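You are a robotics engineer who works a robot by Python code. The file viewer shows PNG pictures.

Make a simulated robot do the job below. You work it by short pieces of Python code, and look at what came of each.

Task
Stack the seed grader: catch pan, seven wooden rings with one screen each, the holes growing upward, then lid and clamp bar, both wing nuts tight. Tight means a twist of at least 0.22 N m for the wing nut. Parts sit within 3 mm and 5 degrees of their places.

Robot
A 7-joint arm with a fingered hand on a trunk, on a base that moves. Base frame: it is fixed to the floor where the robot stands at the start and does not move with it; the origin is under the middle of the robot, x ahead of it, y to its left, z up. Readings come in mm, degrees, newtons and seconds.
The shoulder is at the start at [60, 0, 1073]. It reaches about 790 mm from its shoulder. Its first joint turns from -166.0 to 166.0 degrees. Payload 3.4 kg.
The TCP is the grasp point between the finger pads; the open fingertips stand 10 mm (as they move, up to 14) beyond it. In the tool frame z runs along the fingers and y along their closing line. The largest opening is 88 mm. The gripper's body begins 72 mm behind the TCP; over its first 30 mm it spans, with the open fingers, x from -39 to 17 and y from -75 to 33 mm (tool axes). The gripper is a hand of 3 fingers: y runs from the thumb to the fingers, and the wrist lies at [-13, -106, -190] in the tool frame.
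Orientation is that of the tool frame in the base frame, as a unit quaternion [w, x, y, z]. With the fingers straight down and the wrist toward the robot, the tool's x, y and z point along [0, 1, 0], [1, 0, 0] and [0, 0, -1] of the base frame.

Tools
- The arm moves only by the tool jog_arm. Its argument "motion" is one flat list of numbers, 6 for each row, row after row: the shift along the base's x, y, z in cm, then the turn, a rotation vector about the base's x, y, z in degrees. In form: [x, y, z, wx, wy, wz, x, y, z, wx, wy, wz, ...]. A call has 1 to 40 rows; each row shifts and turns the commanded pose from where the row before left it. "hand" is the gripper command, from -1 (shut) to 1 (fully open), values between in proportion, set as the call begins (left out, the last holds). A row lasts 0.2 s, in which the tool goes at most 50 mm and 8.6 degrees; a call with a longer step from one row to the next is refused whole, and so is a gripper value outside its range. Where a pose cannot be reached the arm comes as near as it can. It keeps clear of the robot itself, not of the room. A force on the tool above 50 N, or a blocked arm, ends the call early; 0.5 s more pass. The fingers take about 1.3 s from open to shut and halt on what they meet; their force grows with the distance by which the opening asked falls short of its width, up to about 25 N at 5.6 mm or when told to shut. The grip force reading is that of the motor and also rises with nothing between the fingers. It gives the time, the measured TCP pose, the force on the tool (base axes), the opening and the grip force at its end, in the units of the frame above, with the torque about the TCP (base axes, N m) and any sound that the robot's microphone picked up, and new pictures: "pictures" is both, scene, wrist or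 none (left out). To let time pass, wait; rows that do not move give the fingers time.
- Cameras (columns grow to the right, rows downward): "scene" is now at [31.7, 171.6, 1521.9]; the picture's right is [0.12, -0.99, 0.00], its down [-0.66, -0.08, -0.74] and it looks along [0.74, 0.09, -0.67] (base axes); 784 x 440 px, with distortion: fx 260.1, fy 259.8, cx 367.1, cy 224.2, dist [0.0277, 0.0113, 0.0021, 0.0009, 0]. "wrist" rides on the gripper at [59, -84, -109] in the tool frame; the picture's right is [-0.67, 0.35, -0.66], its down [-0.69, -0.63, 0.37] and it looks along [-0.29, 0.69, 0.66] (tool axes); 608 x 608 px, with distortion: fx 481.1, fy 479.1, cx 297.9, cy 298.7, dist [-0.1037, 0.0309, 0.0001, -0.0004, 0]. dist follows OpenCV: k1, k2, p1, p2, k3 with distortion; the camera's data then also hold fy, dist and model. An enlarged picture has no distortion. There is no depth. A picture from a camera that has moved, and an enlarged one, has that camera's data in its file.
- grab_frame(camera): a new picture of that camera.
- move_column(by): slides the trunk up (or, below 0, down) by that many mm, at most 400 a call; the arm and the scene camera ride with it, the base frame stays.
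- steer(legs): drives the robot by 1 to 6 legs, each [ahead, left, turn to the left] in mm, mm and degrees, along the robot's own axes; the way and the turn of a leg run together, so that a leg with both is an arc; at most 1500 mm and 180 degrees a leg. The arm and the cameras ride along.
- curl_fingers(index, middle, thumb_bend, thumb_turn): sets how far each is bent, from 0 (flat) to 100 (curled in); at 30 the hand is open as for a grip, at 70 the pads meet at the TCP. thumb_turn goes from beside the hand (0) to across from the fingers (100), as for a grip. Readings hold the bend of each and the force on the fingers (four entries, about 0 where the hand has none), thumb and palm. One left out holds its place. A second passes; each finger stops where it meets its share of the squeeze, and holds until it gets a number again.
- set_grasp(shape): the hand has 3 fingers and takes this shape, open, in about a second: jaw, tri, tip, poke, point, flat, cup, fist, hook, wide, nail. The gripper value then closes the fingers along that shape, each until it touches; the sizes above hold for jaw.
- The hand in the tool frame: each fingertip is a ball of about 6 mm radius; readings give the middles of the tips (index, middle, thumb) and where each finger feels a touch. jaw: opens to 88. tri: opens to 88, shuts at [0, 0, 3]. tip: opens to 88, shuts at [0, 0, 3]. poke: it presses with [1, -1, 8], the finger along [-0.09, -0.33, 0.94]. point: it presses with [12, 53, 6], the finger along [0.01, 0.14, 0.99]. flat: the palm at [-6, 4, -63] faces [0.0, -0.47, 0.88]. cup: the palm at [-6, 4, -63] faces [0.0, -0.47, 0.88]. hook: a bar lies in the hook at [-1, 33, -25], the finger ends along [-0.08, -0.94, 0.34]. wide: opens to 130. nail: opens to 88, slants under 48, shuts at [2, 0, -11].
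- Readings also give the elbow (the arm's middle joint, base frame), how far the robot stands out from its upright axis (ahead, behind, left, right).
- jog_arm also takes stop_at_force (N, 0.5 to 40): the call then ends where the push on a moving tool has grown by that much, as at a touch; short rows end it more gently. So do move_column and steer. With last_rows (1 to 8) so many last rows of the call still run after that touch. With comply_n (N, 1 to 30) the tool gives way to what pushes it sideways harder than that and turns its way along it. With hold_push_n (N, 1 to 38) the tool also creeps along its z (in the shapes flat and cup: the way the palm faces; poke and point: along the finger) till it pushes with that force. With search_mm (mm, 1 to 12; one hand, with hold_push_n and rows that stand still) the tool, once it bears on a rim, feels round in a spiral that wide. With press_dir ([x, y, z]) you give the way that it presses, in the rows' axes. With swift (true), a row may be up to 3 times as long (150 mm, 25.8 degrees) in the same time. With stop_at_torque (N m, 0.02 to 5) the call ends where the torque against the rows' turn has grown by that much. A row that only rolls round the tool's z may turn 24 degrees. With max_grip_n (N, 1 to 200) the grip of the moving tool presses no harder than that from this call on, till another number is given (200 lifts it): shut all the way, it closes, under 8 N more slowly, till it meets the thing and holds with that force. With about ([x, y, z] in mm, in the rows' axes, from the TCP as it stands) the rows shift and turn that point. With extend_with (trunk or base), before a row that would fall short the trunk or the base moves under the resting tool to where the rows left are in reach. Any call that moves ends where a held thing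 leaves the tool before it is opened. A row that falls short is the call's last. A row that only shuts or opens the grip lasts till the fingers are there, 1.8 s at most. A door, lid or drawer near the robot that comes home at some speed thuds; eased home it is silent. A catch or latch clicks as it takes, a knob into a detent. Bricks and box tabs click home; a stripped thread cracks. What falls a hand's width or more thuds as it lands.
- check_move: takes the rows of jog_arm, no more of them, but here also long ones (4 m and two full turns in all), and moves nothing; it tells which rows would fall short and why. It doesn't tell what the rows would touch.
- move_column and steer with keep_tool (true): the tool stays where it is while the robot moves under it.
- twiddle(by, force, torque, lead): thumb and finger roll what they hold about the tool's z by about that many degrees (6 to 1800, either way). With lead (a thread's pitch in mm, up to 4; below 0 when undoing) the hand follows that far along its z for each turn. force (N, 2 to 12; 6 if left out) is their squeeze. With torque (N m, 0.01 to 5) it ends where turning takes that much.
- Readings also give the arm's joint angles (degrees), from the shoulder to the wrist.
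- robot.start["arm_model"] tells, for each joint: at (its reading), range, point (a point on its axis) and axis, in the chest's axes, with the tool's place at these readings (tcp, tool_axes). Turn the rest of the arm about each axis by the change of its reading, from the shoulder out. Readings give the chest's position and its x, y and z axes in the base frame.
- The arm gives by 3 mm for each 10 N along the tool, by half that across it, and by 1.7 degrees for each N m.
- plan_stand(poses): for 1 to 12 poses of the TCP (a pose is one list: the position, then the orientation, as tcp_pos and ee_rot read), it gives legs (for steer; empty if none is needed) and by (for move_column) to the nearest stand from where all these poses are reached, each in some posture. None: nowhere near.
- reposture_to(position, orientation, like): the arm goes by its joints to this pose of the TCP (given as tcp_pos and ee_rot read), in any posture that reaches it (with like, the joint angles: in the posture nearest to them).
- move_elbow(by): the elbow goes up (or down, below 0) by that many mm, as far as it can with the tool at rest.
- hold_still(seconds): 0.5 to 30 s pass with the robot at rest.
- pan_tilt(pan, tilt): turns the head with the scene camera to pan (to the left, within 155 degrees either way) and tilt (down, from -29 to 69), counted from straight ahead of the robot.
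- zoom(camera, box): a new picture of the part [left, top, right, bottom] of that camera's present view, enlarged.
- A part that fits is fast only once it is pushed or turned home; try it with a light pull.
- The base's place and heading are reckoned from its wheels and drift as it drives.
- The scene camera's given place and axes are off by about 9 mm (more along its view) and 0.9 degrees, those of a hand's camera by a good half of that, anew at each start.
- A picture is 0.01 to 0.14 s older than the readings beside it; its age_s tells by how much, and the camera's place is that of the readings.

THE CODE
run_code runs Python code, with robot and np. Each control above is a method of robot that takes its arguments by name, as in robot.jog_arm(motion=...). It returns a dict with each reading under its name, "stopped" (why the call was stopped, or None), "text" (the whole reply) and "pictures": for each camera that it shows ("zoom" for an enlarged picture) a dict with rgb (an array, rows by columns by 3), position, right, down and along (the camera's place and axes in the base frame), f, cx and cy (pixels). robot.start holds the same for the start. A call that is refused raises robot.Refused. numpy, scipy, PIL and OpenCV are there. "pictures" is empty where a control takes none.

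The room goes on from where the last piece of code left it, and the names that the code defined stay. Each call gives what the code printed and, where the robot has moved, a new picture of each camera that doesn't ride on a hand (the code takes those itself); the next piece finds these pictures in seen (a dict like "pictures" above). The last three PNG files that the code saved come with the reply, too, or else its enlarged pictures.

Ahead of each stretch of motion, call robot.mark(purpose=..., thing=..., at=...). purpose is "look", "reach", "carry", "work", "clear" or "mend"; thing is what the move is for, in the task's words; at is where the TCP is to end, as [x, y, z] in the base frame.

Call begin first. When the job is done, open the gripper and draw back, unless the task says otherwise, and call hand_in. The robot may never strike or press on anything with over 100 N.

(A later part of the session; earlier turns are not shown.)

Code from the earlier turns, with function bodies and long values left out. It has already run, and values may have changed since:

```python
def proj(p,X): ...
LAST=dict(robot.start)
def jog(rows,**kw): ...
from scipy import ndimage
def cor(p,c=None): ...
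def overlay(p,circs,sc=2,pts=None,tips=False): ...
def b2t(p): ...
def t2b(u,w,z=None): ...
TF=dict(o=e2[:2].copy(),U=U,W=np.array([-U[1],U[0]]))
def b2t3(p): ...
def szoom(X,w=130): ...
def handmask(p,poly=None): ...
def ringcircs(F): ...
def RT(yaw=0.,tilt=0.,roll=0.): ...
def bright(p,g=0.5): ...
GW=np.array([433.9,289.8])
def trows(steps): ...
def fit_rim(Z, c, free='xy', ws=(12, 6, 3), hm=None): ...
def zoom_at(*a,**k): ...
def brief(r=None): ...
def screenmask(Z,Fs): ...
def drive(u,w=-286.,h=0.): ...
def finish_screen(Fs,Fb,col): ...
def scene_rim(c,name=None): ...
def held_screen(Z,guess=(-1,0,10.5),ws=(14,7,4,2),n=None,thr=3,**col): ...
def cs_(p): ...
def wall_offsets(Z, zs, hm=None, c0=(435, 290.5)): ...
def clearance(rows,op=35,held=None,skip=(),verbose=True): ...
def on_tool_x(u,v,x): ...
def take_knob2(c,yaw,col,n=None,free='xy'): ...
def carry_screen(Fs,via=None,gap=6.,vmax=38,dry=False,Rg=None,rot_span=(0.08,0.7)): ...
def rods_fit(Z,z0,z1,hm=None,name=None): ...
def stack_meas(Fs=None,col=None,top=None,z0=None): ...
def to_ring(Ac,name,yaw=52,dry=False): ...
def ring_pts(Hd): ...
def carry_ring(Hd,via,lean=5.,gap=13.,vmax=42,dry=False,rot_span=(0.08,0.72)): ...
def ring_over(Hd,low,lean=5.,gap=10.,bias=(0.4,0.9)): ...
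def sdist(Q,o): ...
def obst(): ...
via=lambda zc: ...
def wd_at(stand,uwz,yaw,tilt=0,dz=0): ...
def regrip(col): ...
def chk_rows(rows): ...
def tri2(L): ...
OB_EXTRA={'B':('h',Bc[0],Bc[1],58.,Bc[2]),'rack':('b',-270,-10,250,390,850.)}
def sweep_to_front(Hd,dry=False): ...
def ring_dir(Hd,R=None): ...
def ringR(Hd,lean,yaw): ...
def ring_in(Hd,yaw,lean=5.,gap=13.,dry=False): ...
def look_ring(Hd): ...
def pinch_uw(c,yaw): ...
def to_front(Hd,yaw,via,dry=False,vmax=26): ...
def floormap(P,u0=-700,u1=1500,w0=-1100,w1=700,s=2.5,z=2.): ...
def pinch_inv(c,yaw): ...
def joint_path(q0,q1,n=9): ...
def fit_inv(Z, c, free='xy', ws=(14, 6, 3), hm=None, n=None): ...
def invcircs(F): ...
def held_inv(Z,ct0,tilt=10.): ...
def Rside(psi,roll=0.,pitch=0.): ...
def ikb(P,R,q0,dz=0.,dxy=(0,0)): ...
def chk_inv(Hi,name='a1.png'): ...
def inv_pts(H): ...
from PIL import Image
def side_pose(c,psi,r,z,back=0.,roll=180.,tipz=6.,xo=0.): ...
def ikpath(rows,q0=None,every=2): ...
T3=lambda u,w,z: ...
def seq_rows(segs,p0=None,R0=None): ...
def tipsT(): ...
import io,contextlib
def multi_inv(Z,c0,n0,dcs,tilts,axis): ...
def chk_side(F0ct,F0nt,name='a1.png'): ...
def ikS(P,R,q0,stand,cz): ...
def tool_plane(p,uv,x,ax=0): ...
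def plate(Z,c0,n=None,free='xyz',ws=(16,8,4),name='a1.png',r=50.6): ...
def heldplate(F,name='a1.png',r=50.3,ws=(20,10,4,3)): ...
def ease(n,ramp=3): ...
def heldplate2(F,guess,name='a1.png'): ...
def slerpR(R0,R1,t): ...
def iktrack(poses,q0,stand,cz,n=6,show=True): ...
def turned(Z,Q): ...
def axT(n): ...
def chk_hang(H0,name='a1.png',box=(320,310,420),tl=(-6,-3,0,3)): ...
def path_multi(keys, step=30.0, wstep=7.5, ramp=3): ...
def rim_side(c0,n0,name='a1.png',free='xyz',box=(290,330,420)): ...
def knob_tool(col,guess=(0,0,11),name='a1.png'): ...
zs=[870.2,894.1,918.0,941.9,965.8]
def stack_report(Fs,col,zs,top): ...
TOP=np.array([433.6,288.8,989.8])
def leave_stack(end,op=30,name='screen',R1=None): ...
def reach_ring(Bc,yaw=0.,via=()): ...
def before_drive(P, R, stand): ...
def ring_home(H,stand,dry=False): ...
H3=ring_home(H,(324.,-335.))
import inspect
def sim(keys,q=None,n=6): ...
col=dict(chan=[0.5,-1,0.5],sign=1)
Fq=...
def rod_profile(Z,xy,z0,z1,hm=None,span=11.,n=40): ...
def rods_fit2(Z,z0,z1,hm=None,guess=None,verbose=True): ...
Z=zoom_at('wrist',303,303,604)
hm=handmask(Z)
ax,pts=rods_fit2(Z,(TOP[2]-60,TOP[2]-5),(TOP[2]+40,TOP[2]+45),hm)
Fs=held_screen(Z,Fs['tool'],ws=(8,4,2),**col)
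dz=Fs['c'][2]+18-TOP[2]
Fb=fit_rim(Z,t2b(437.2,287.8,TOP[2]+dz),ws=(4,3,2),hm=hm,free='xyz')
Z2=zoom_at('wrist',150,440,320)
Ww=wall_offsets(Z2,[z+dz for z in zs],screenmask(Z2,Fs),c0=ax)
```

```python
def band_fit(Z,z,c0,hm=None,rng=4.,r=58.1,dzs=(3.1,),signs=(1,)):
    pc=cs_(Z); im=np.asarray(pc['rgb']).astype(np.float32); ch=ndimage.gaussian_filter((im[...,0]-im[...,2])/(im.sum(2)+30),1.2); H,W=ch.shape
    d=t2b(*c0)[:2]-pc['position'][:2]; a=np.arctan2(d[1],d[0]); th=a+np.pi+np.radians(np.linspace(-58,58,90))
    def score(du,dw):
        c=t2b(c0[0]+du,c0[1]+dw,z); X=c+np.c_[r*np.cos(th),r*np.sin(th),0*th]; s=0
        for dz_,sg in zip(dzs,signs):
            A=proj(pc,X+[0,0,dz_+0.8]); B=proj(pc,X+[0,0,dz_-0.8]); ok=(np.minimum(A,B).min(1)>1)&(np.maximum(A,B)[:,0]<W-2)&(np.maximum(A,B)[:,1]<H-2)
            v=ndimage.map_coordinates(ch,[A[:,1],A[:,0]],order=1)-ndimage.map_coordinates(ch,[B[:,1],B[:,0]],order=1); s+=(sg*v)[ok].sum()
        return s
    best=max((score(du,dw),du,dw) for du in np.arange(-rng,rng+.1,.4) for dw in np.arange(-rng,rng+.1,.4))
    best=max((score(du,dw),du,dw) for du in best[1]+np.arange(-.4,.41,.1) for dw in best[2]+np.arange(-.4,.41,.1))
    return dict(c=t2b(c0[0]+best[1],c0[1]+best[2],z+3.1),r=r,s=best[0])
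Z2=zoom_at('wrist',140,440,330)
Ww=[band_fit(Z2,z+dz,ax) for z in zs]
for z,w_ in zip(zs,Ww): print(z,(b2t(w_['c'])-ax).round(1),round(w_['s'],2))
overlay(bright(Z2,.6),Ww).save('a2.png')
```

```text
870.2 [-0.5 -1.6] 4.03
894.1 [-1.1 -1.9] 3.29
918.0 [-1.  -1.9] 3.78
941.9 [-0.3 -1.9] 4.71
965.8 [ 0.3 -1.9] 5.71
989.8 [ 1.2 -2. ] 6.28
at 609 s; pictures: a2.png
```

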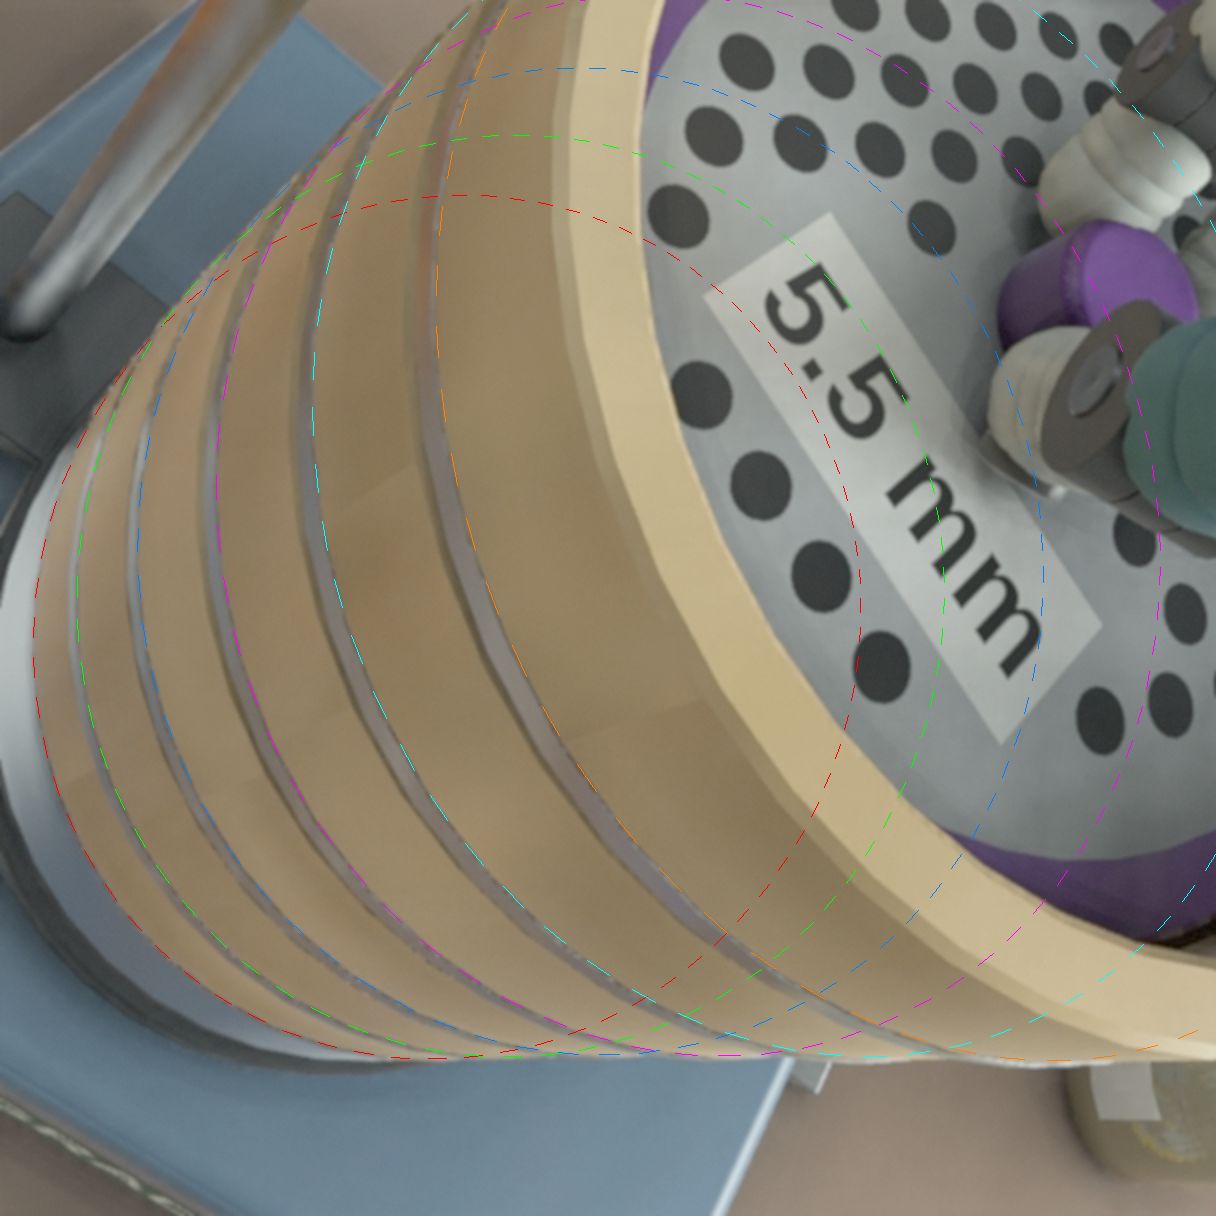

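```python
def stack_report2(Fs,col,cguess=None,pic=True):
    Z=zoom_at('wrist',303,303,604); hm=handmask(Z)
    ax,pts=rods_fit2(Z,(TOP[2]-60,TOP[2]-5),(TOP[2]+35,TOP[2]+42),hm)
    Fs=held_screen(Z,Fs['tool'],ws=(8,4,2),**col); dz=Fs['c'][2]+18-TOP[2]; g=b2t(Fs['c']); best=None
    with contextlib.redirect_stdout(io.StringIO()):
        for d in [(0,0),(1.2,0),(-1.2,0),(0,1.2),(0,-1.2),(.9,-.9),(-.9,.9)]:
            F_=fit_rim(Z,t2b(g[0]+d[0],g[1]+d[1],TOP[2]+dz),ws=(3,2),hm=hm)
            if best is None or F_['N']*F_['inl']>best['N']*best['inl']: best=F_
    Fb=best; Z2=zoom_at('wrist',140,440,330); Ww=[band_fit(Z2,z+dz,ax) for z in zs]
    print('screen',(b2t(Fs['c'])-ax).round(1),'rim',(b2t(Fb['c'])-ax).round(1),Fb['N'],'bands',[(b2t(w['c'])-ax).round(1).tolist() for w in Ww])
    overlay(bright(Z,.7),[Fb,(Fb['c'],57.8),Fs],pts=pts).save('a1.png'); return Fs,Fb,ax
jog(trows([(0.3,1.1,0),(0.3,1.1,0),(0.2,0.9,0)]),stop_at_force=3.); brief()
Fs,Fb,ax=stack_report2(Fs,col)
```

```text
t 609.8 tcp [ 435.9  288.5 1005.9] cmd-true [0.1 0.4 0.9] F [ 1.   0.5 -0.1] open 7.8 grip 7.7 [6.8, 2.9, 8.4] q [35, 26, 24, 93, 1, 26, -15] 
   >> touch: [[4.2, 7.7, 2.8], [-6.5, 6.0, 3.5], [-0.1, -7.1, 3.0]]
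 rod -1 offset -0.40 width 8.00 dir [-0.98 -0.22]
 rod 1 offset 0.45 width 7.40 dir [-0.59  0.81]
axis by rods [434.14 290.53]
screen: tool [ 0.79  1.06 10.76] table [434.88 289.91 995.18] lean u,w [ 0.21 -0.57] med 0.01 inl 1.00 N 106
screen [ 0.7 -0.6] rim [ 0.6 -2.9] 94 bands [[-0.6, -1.4], [-1.3, -1.6], [-1.3, -1.6], [-0.5, -1.7], [0.2, -1.8], [0.9, -1.9]]
at 610 s; pictures: scene, a1.png
```

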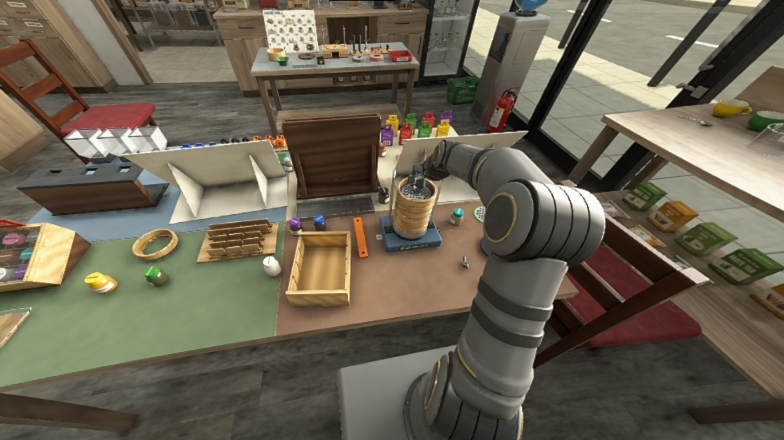

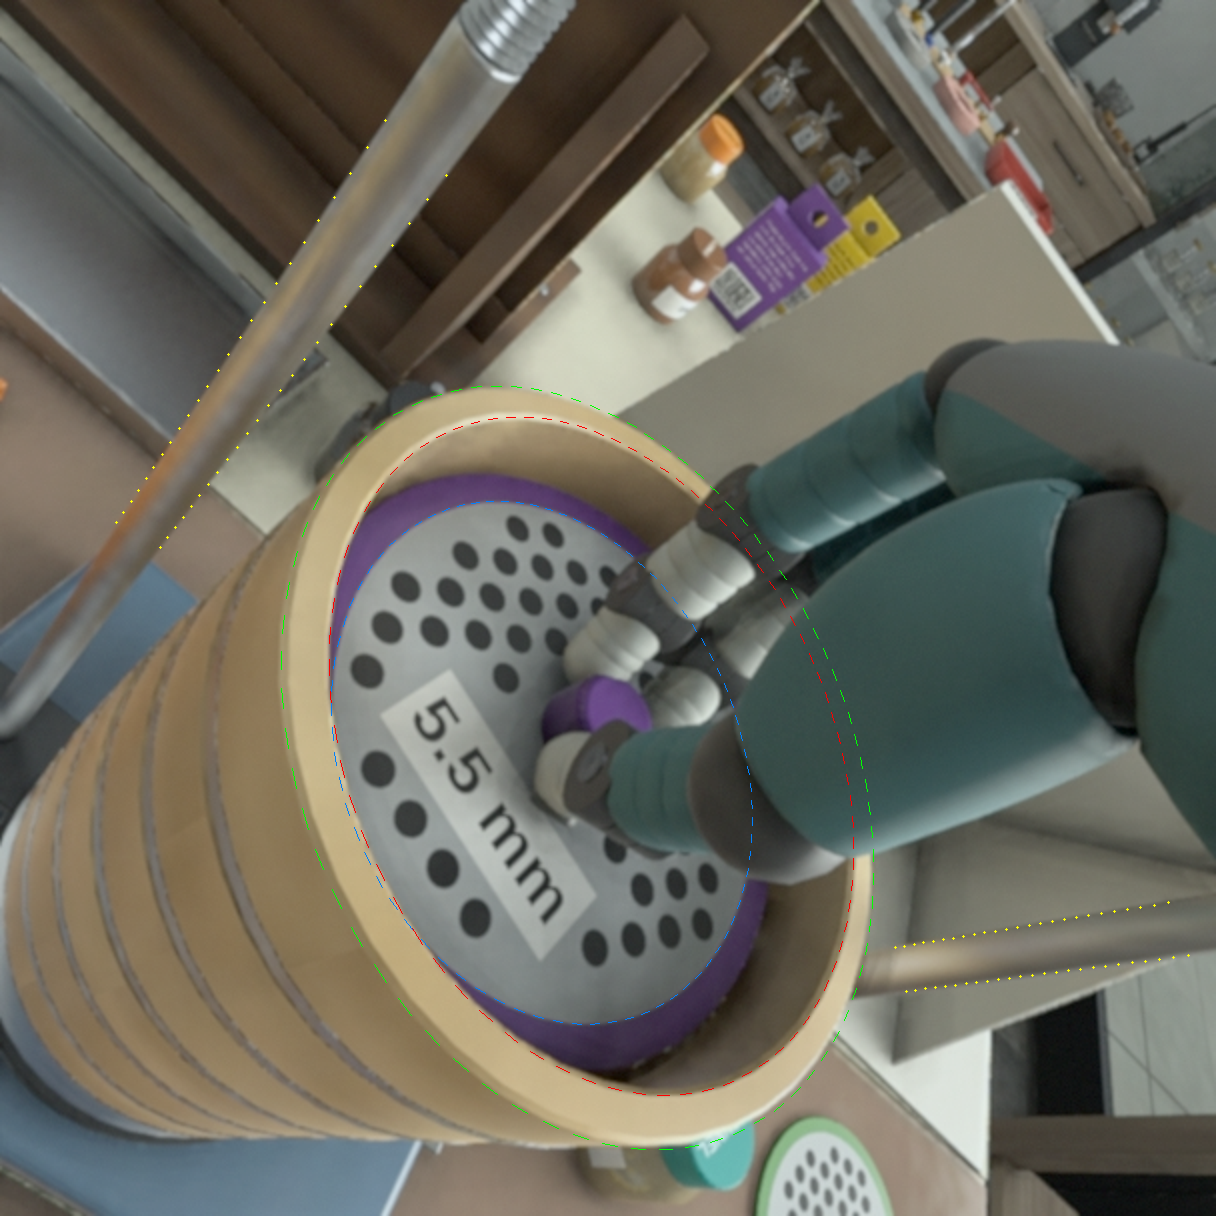

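```python
jog(trows([(-0.3,0.7,0),(-0.3,0.7,0),(0,0,0)]),stop_at_force=3.); brief()
Fs,Fb,ax=stack_report2(Fs,col)
```

```text
t 610.6 tcp [ 435.5  291.2 1005.9] cmd-true [-0.3 -1.2  0.8] F [-0.1 -0.7 -0.1] open 7.9 grip 7.9 [6.4, 3.0, 9.4] q [34, 26, 23, 92, 0, 26, -15] 
   >> touch: [[4.2, 8.2, 3.0], [-5.8, 5.9, 3.6], [-0.2, -6.9, 3.8]]
 rod -1 offset -1.12 width 7.95 dir [-0.97 -0.22]
 rod 1 offset 0.25 width 7.40 dir [-0.58  0.82]
axis by rods [434.83 290.76]
screen: tool [ 0.75  0.8  10.78] table [434.56 292.36 995.18] lean u,w [-0.08 -0.47] med 0.00 inl 1.00 N 105
screen [-0.3  1.6] rim [ 0.  -0.8] 91 bands [[-0.7, -1.2], [-1.3, -1.5], [-1.2, -1.5], [-0.5, -1.6], [0.1, -1.1], [0.5, -0.2]]
at 611 s; pictures: scene, a1.png
```

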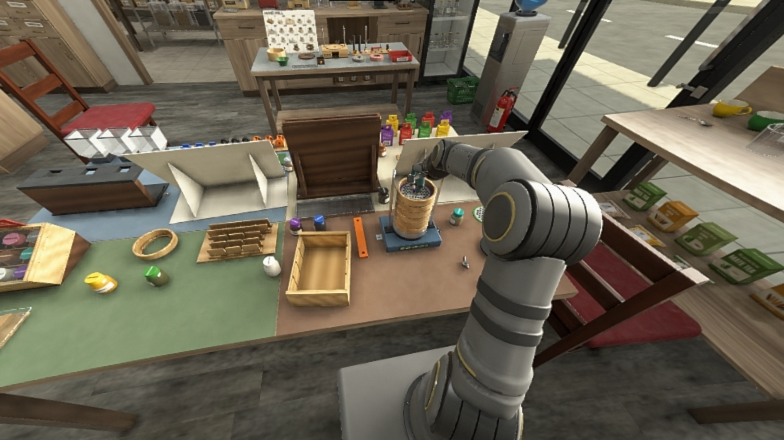

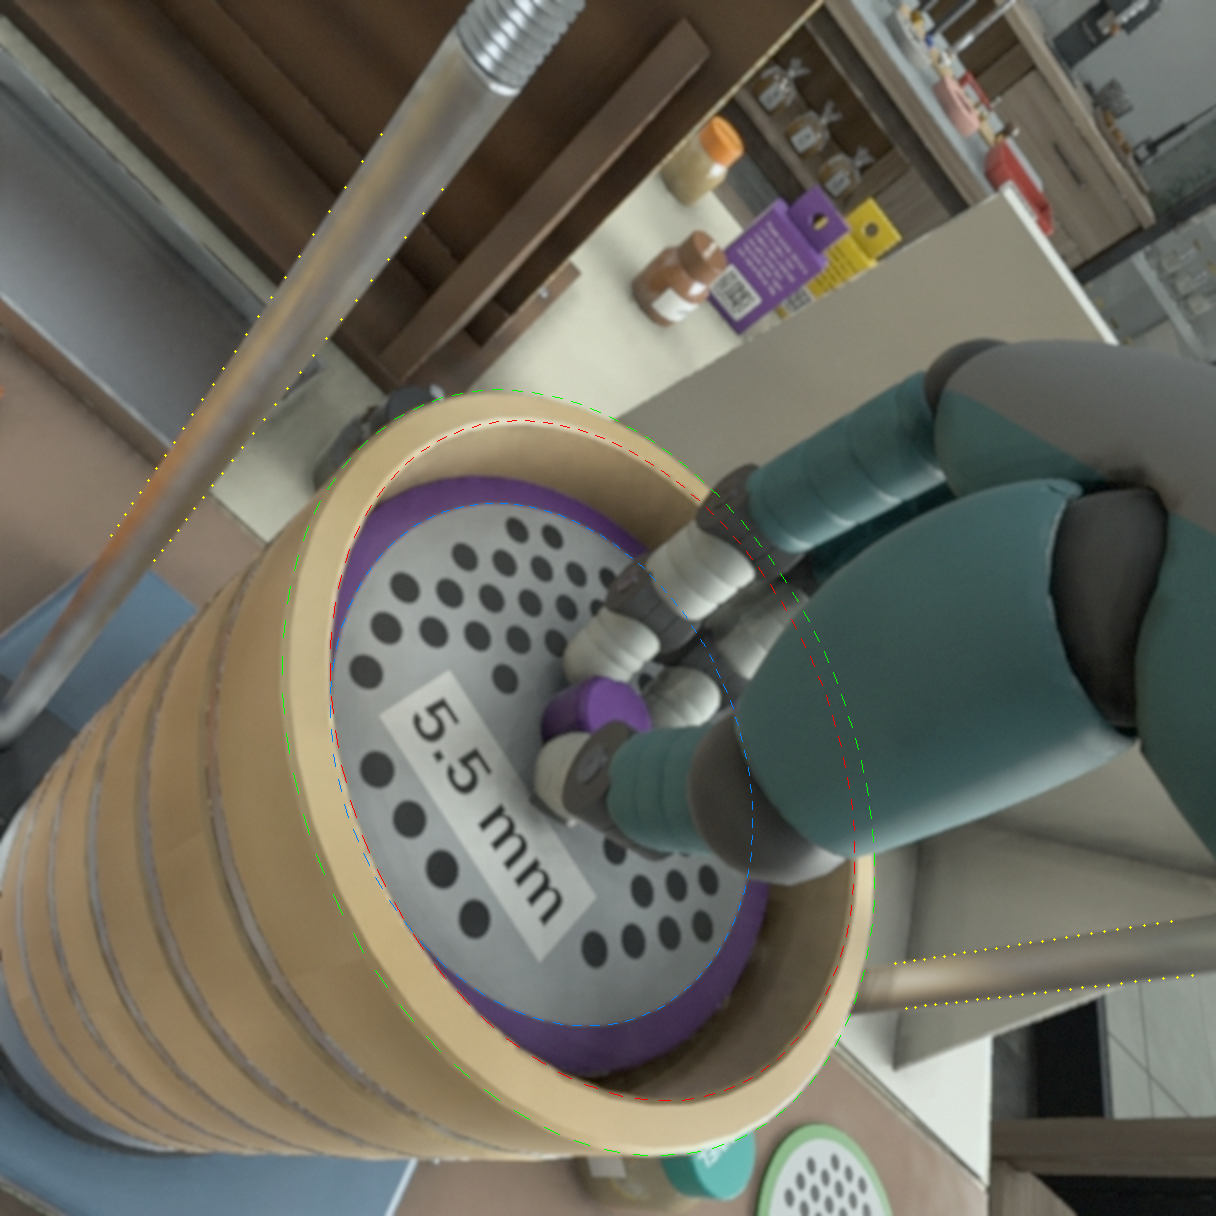

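```python
jog(trows([(0.2,-0.7,0),(0,0,0)])); brief()
Fs,Fb,ax=stack_report2(Fs,col)
TOP[:2]=GW+(b2t(Fb['c'])-ax)+[0,0.4]; print(TOP)
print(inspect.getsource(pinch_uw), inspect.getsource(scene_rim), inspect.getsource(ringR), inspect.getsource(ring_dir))
```

```text
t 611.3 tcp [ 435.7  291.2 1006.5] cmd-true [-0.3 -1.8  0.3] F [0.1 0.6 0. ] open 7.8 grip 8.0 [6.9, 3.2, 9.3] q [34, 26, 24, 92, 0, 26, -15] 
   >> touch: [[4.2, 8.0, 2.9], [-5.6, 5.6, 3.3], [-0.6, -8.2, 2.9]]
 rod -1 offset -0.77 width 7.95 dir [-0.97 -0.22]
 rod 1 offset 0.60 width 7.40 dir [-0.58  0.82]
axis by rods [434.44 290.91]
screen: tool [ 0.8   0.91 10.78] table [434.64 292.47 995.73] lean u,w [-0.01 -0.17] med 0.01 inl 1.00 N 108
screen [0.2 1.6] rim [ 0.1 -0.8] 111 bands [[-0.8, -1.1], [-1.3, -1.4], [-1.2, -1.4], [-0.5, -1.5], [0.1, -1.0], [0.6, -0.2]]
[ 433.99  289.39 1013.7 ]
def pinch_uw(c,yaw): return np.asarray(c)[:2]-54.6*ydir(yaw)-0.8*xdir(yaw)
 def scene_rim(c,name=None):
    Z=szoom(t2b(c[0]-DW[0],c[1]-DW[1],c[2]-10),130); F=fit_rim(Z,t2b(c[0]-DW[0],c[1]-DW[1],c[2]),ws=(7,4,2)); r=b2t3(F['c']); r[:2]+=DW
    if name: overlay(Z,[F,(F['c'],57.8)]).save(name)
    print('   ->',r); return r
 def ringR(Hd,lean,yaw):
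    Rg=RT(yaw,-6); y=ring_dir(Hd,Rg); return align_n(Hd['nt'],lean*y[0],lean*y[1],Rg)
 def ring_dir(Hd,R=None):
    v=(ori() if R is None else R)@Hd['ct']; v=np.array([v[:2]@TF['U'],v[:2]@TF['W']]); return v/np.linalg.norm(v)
at 611 s; pictures: scene, a1.png
```

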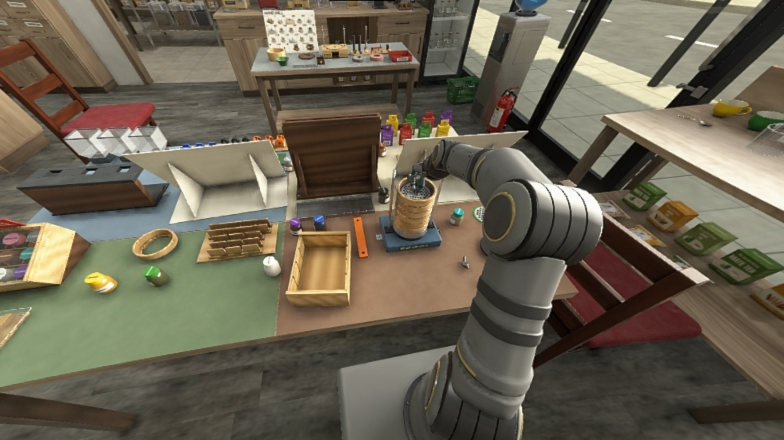

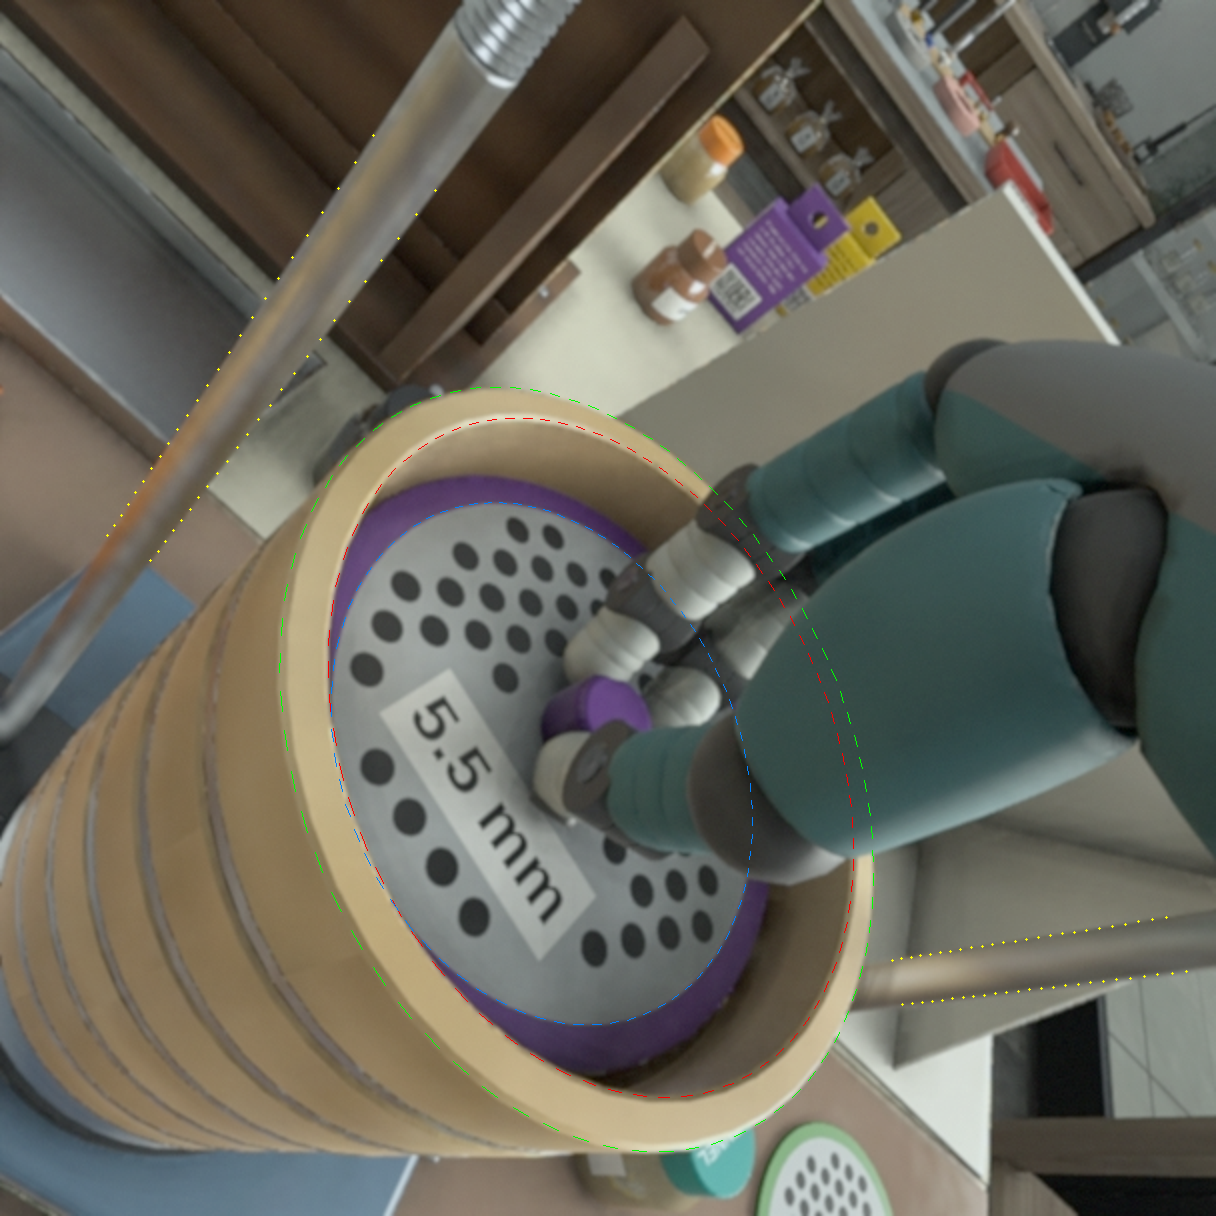

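```python
jog(trows([(0.1,-1.0,0.1),(0,0,0)])); brief()
Fs,Fb,ax=stack_report2(Fs,col)
```

```text
t 611.9 tcp [ 435.3  288.7 1005.1] cmd-true [ 0.3 -0.2  1.7] F [-0.3 -0.4  0.1] open 7.8 grip 8.1 [6.8, 3.0, 8.6] q [35, 26, 24, 93, 1, 26, -15] 
   >> touch: [[3.7, 6.9, 2.4], [-5.6, 5.8, 2.8], [-0.2, -6.8, 2.4]]
 rod -1 offset 0.10 width 8.00 dir [-0.98 -0.22]
 rod 1 offset 0.18 width 7.55 dir [-0.59  0.81]
axis by rods [433.77 289.92]
screen: tool [ 0.8   0.98 10.78] table [434.23 289.96 994.37] lean u,w [ 0.12 -0.57] med 0.00 inl 1.00 N 99
screen [0.5 0. ] rim [ 0.2 -1.2] 107 bands [[-0.8, -1.3], [-1.3, -1.6], [-1.3, -1.6], [-0.5, -1.7], [0.1, -1.3], [0.5, -0.4]]
at 612 s; pictures: scene, a1.png
```

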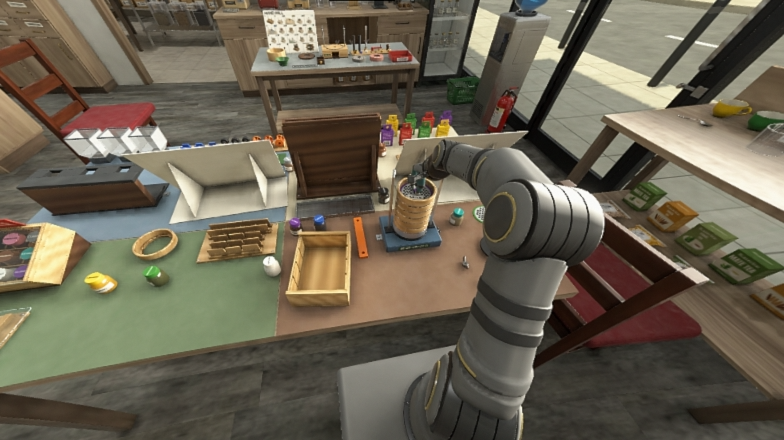

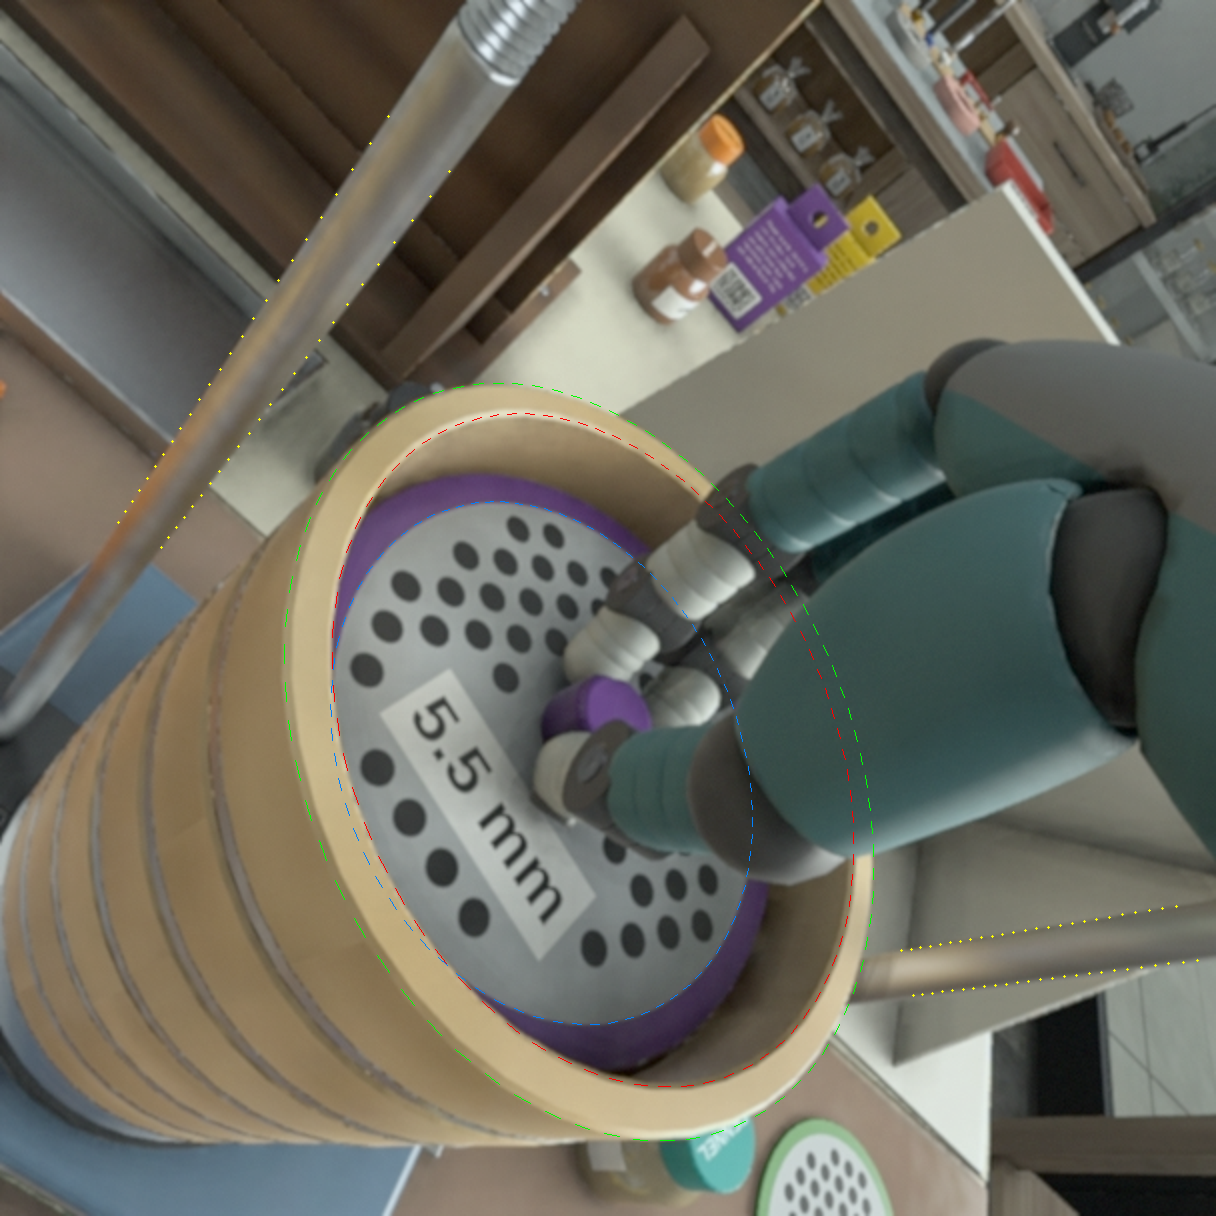

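```python
TOP[:2]=GW+[0.4,-0.7]
stand=(-380.,-325.)
Pc,Rc0=before_drive(T3(-413,150,975),RT(0,-7),stand); print(b2t3(Pc))
leave_stack(b2t3(Pc),op=30,name='5.5 mm screen',R1=Rc0)
assert not LAST['stopped']
Z=szoom(t2b(434,289,980),110); Image.fromarray(Z['rgb']).save('a1.png')
Z=zoom_at('wrist',303,303,604); Image.fromarray(Z['rgb']).resize((608,608)).save('a2.png')
```

```text
[301.66 176.36 975.  ]
clearance (11 rows): 
t 616.6 tcp [300.2 178.2 976.7] cmd-true [ 1.2 -1.9 -1.7] F [-0.4  0.2  0.3] open 28.6 grip 0.0 [0.0, 0.0, 0.0] q [32, 1, 36, 132, -49, 5, 52]
at 617 s; pictures: scene, a1.png, a2.png
```

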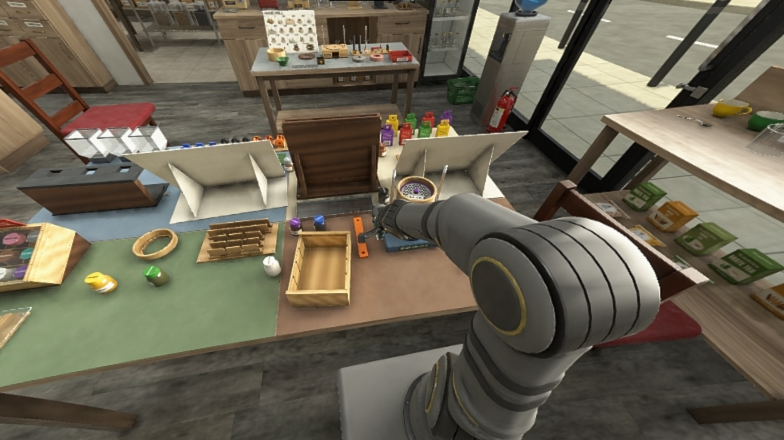

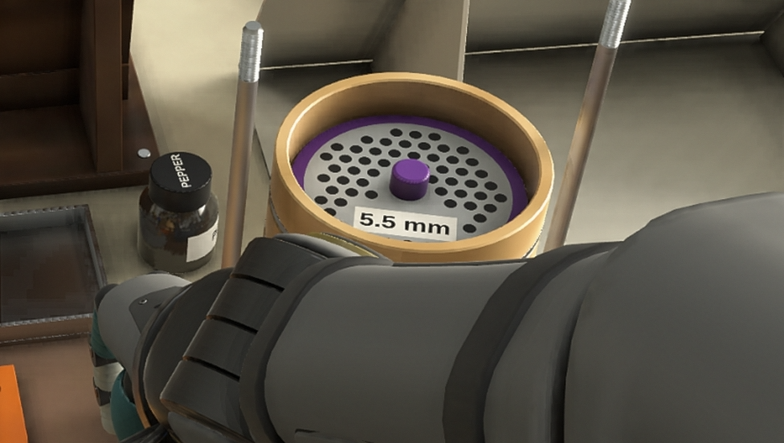

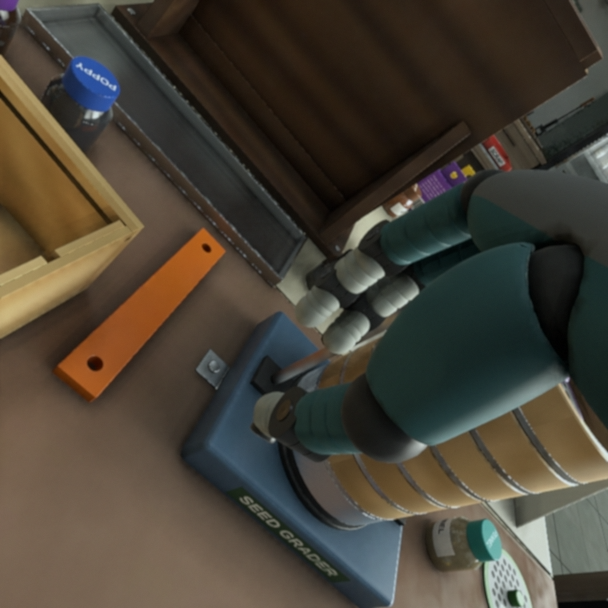

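```python
ZBAR=zoom_at('wrist',140,315,220); TFBAR=dict(TF); Image.fromarray(ZBAR['rgb']).save('a2.png')
robot.mark(purpose='reach',thing='seventh wooden ring',at=[float(x) for x in T3(-413,308,823)])
drive(*stand)
Bc=scene_rim((-413,363,829.7),'a1.png')
```

```text
[[-18.1, 727.1, -1.46]]
t 620.5 tcp [-385.5  157.2  977. ] cmd-true [-0.3  0.7 -1.2] F [ 0.4 -0.3 -0.5] open 28.6 grip 0.1 [0.0, 0.1, 0.1] q [31, 1, 36, 132, -51, 5, 53] 
reloc: turn -0.45, shift at grader [1.41 1.34] inliers 8/9 fennel(0.6,0.8) turmeric(-0.4,0.2) k1(-23.8,-16.6) s7(-0.7,0.2) pepper(-0.3,0.3) boxc(0.4,0.1) basec(1.4,-1.4) sheetc(-0.6,-0.3) nut2(-0.4,0.1)
robot in table frame [-354.46 -324.83] heading -0.6
rim [-409.03  361.87  829.7 ] med 0.05 inl 0.96 N 163
   -> [-413.73  362.67  829.7 ]
at 620 s; pictures: scene, a2.png, a1.png
```

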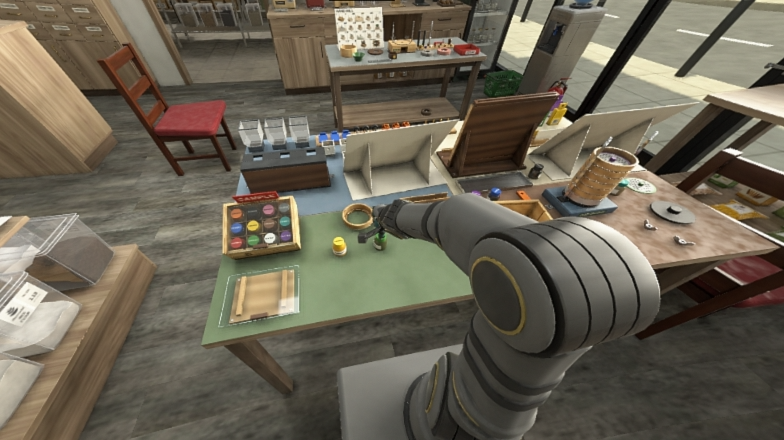

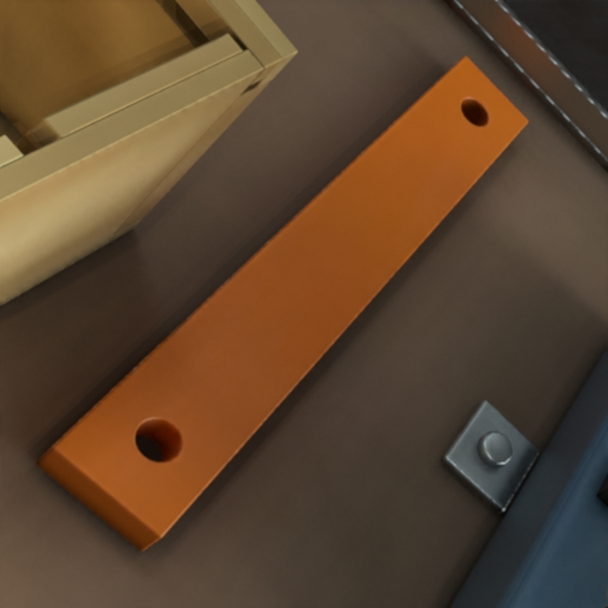

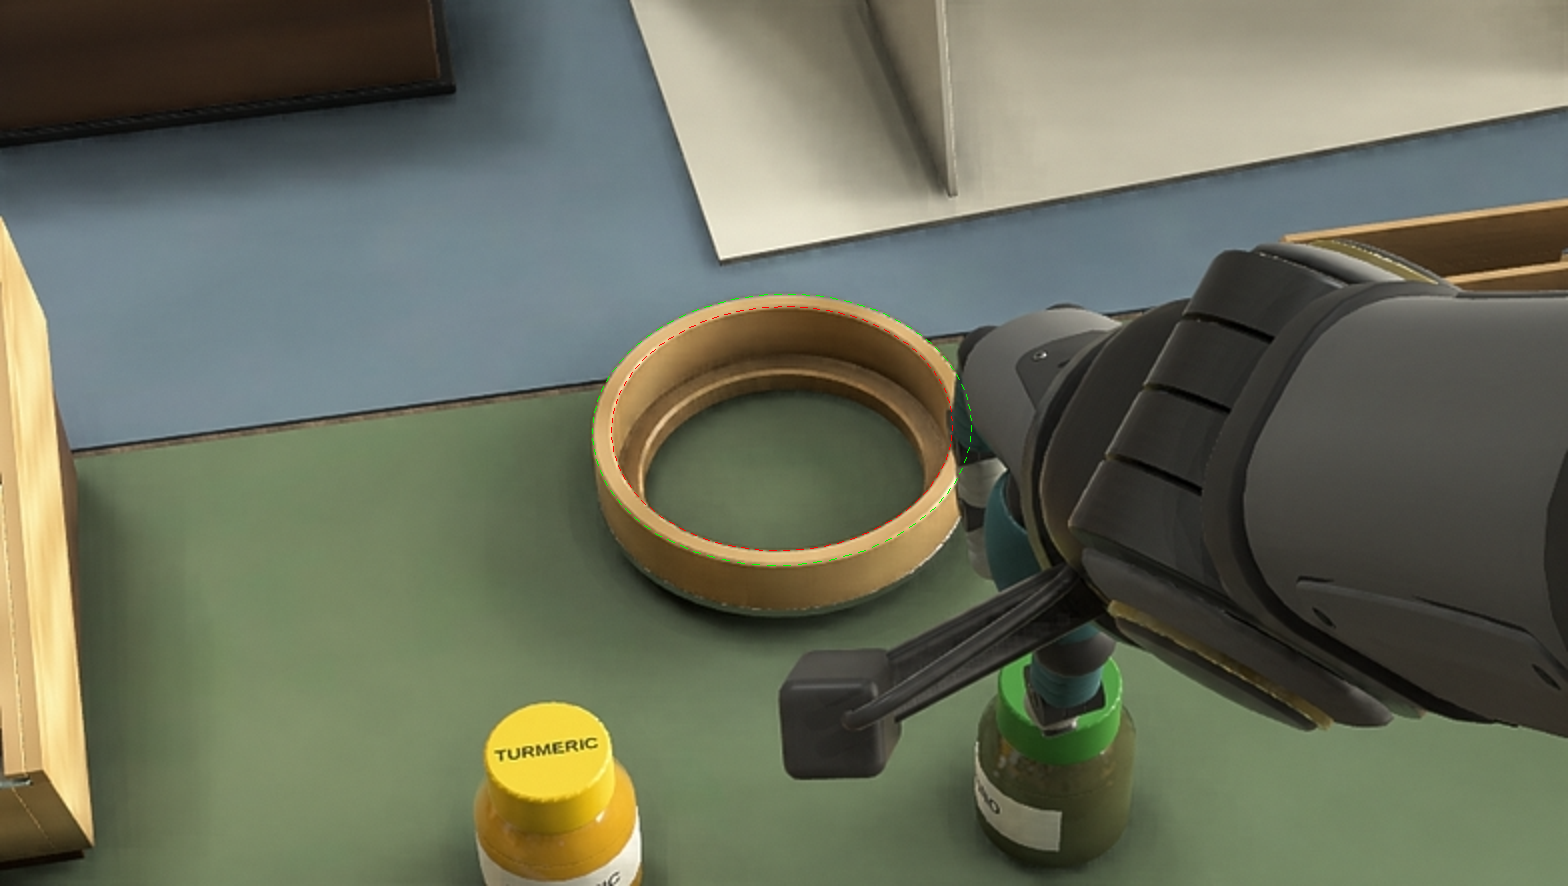

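```python
F,k=reach_ring(Bc)
```

```text
clearance (11 rows): B 6.8 (row 10, pt 0), table 8.9 (row 10, pt 16)
t 623.2 tcp [-413.   307.9  823.3] cmd-true [0.1 0.1 0.3] F [0.2 0.4 0.4] open 28.7 grip 0.1 [0.0, 0.0, 0.0] q [11, 54, 23, 89, -112, 16, 102] 
rim [-412.52  362.22  829.07] med 0.06 inl 1.00 N 79
ring in tool [-0.35 54.62  0.62] depth 5.717736528549494 [[5.4, 20.0, 3.8], [-10.0, 21.3, 3.0], [-0.3, -20.5, 3.3]]
at 623 s; pictures: scene, a1.png
```

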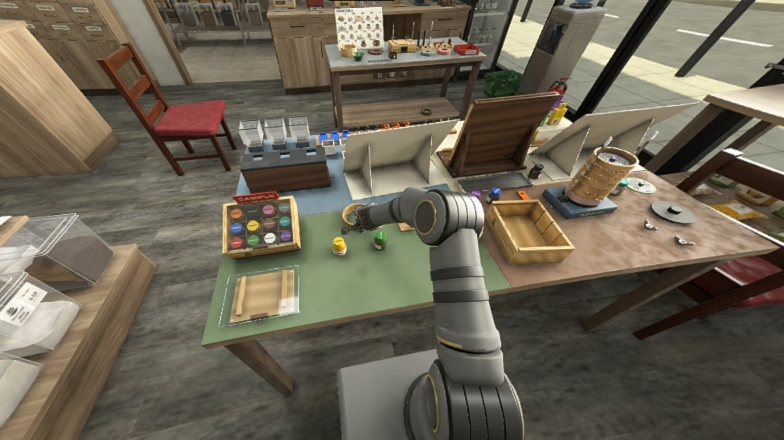

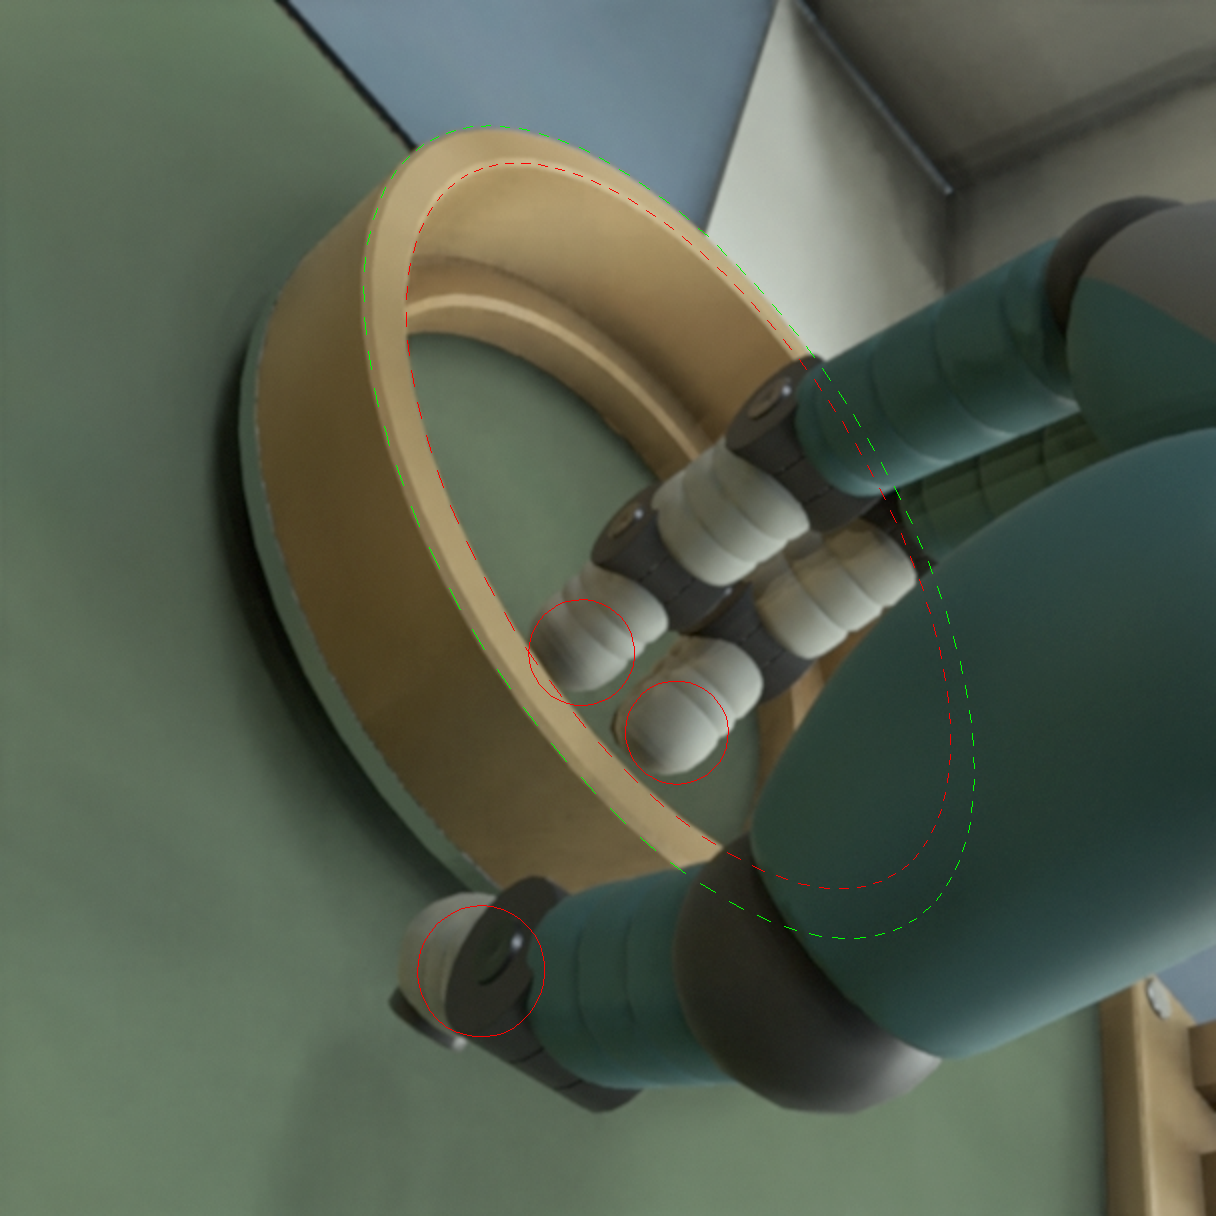

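```python
jog([[0]*6]*3,hand=-1,max_grip_n=18); brief(); print(LAST['fingertips'])
robot.mark(purpose='carry',thing='seventh wooden ring',at=[float(x) for x in T3(434,234,1030)])
jog(trows([(0,0,3),(0,0,6),(0,0,9),(0,0,10),(0,0,6)])); brief(); print(LAST['fingertips'])
OB_EXTRA.pop('B',None)
Z=zoom_at('wrist',320,340,420); H=fit_held2(Z,H3['x'],rng=(9,6,6)); overlay(bright(Z,.8),ringcircs(H),pts=H['pts'],tips=True).save('a1.png')
```

```text
t 625.2 tcp [-413.   308.1  823. ] cmd-true [ 0.1 -0.   0.5] F [-0.8 -0.3 -0.5] open 0.2 grip 18.2 [10.3, 6.4, 17.3] q [11, 54, 23, 89, -112, 16, 102] 
   >> mean force: [-0.03, -0.08, 0.26] / touch: [[4.3, 1.0, 3.7], [-10.1, 4.1, 2.7], [-0.4, -3.8, 2.2]]
[[4.3, 4.1, 2.6], [-9.0, 7.2, 3.7], [-0.3, -6.8, 1.8]]
t 626.7 tcp [-411.2  308.6  857.8] cmd-true [-1.7 -0.7 -0.3] F [ 0.3 -0.5 -0.7] open 0.2 grip 18.2 [12.3, 5.8, 17.5] q [10, 48, 21, 91, -98, 14, 90] 
   >> touch: [[5.0, 2.3, 3.7], [-9.9, 2.9, 3.2], [1.7, -3.4, 2.9]]
[[4.3, 4.1, 2.6], [-8.8, 6.1, 2.7], [0.5, -6.5, 1.5]]
held: yaw 1.0 tilt 12.0 roll 0.1 depth 9.1 slack 0.8 -0.0 | table c [-409.19  364.9   858.92] lean u,w [0.02 5.3 ] med 0.21 N 168
at 627 s; pictures: scene, a1.png
```

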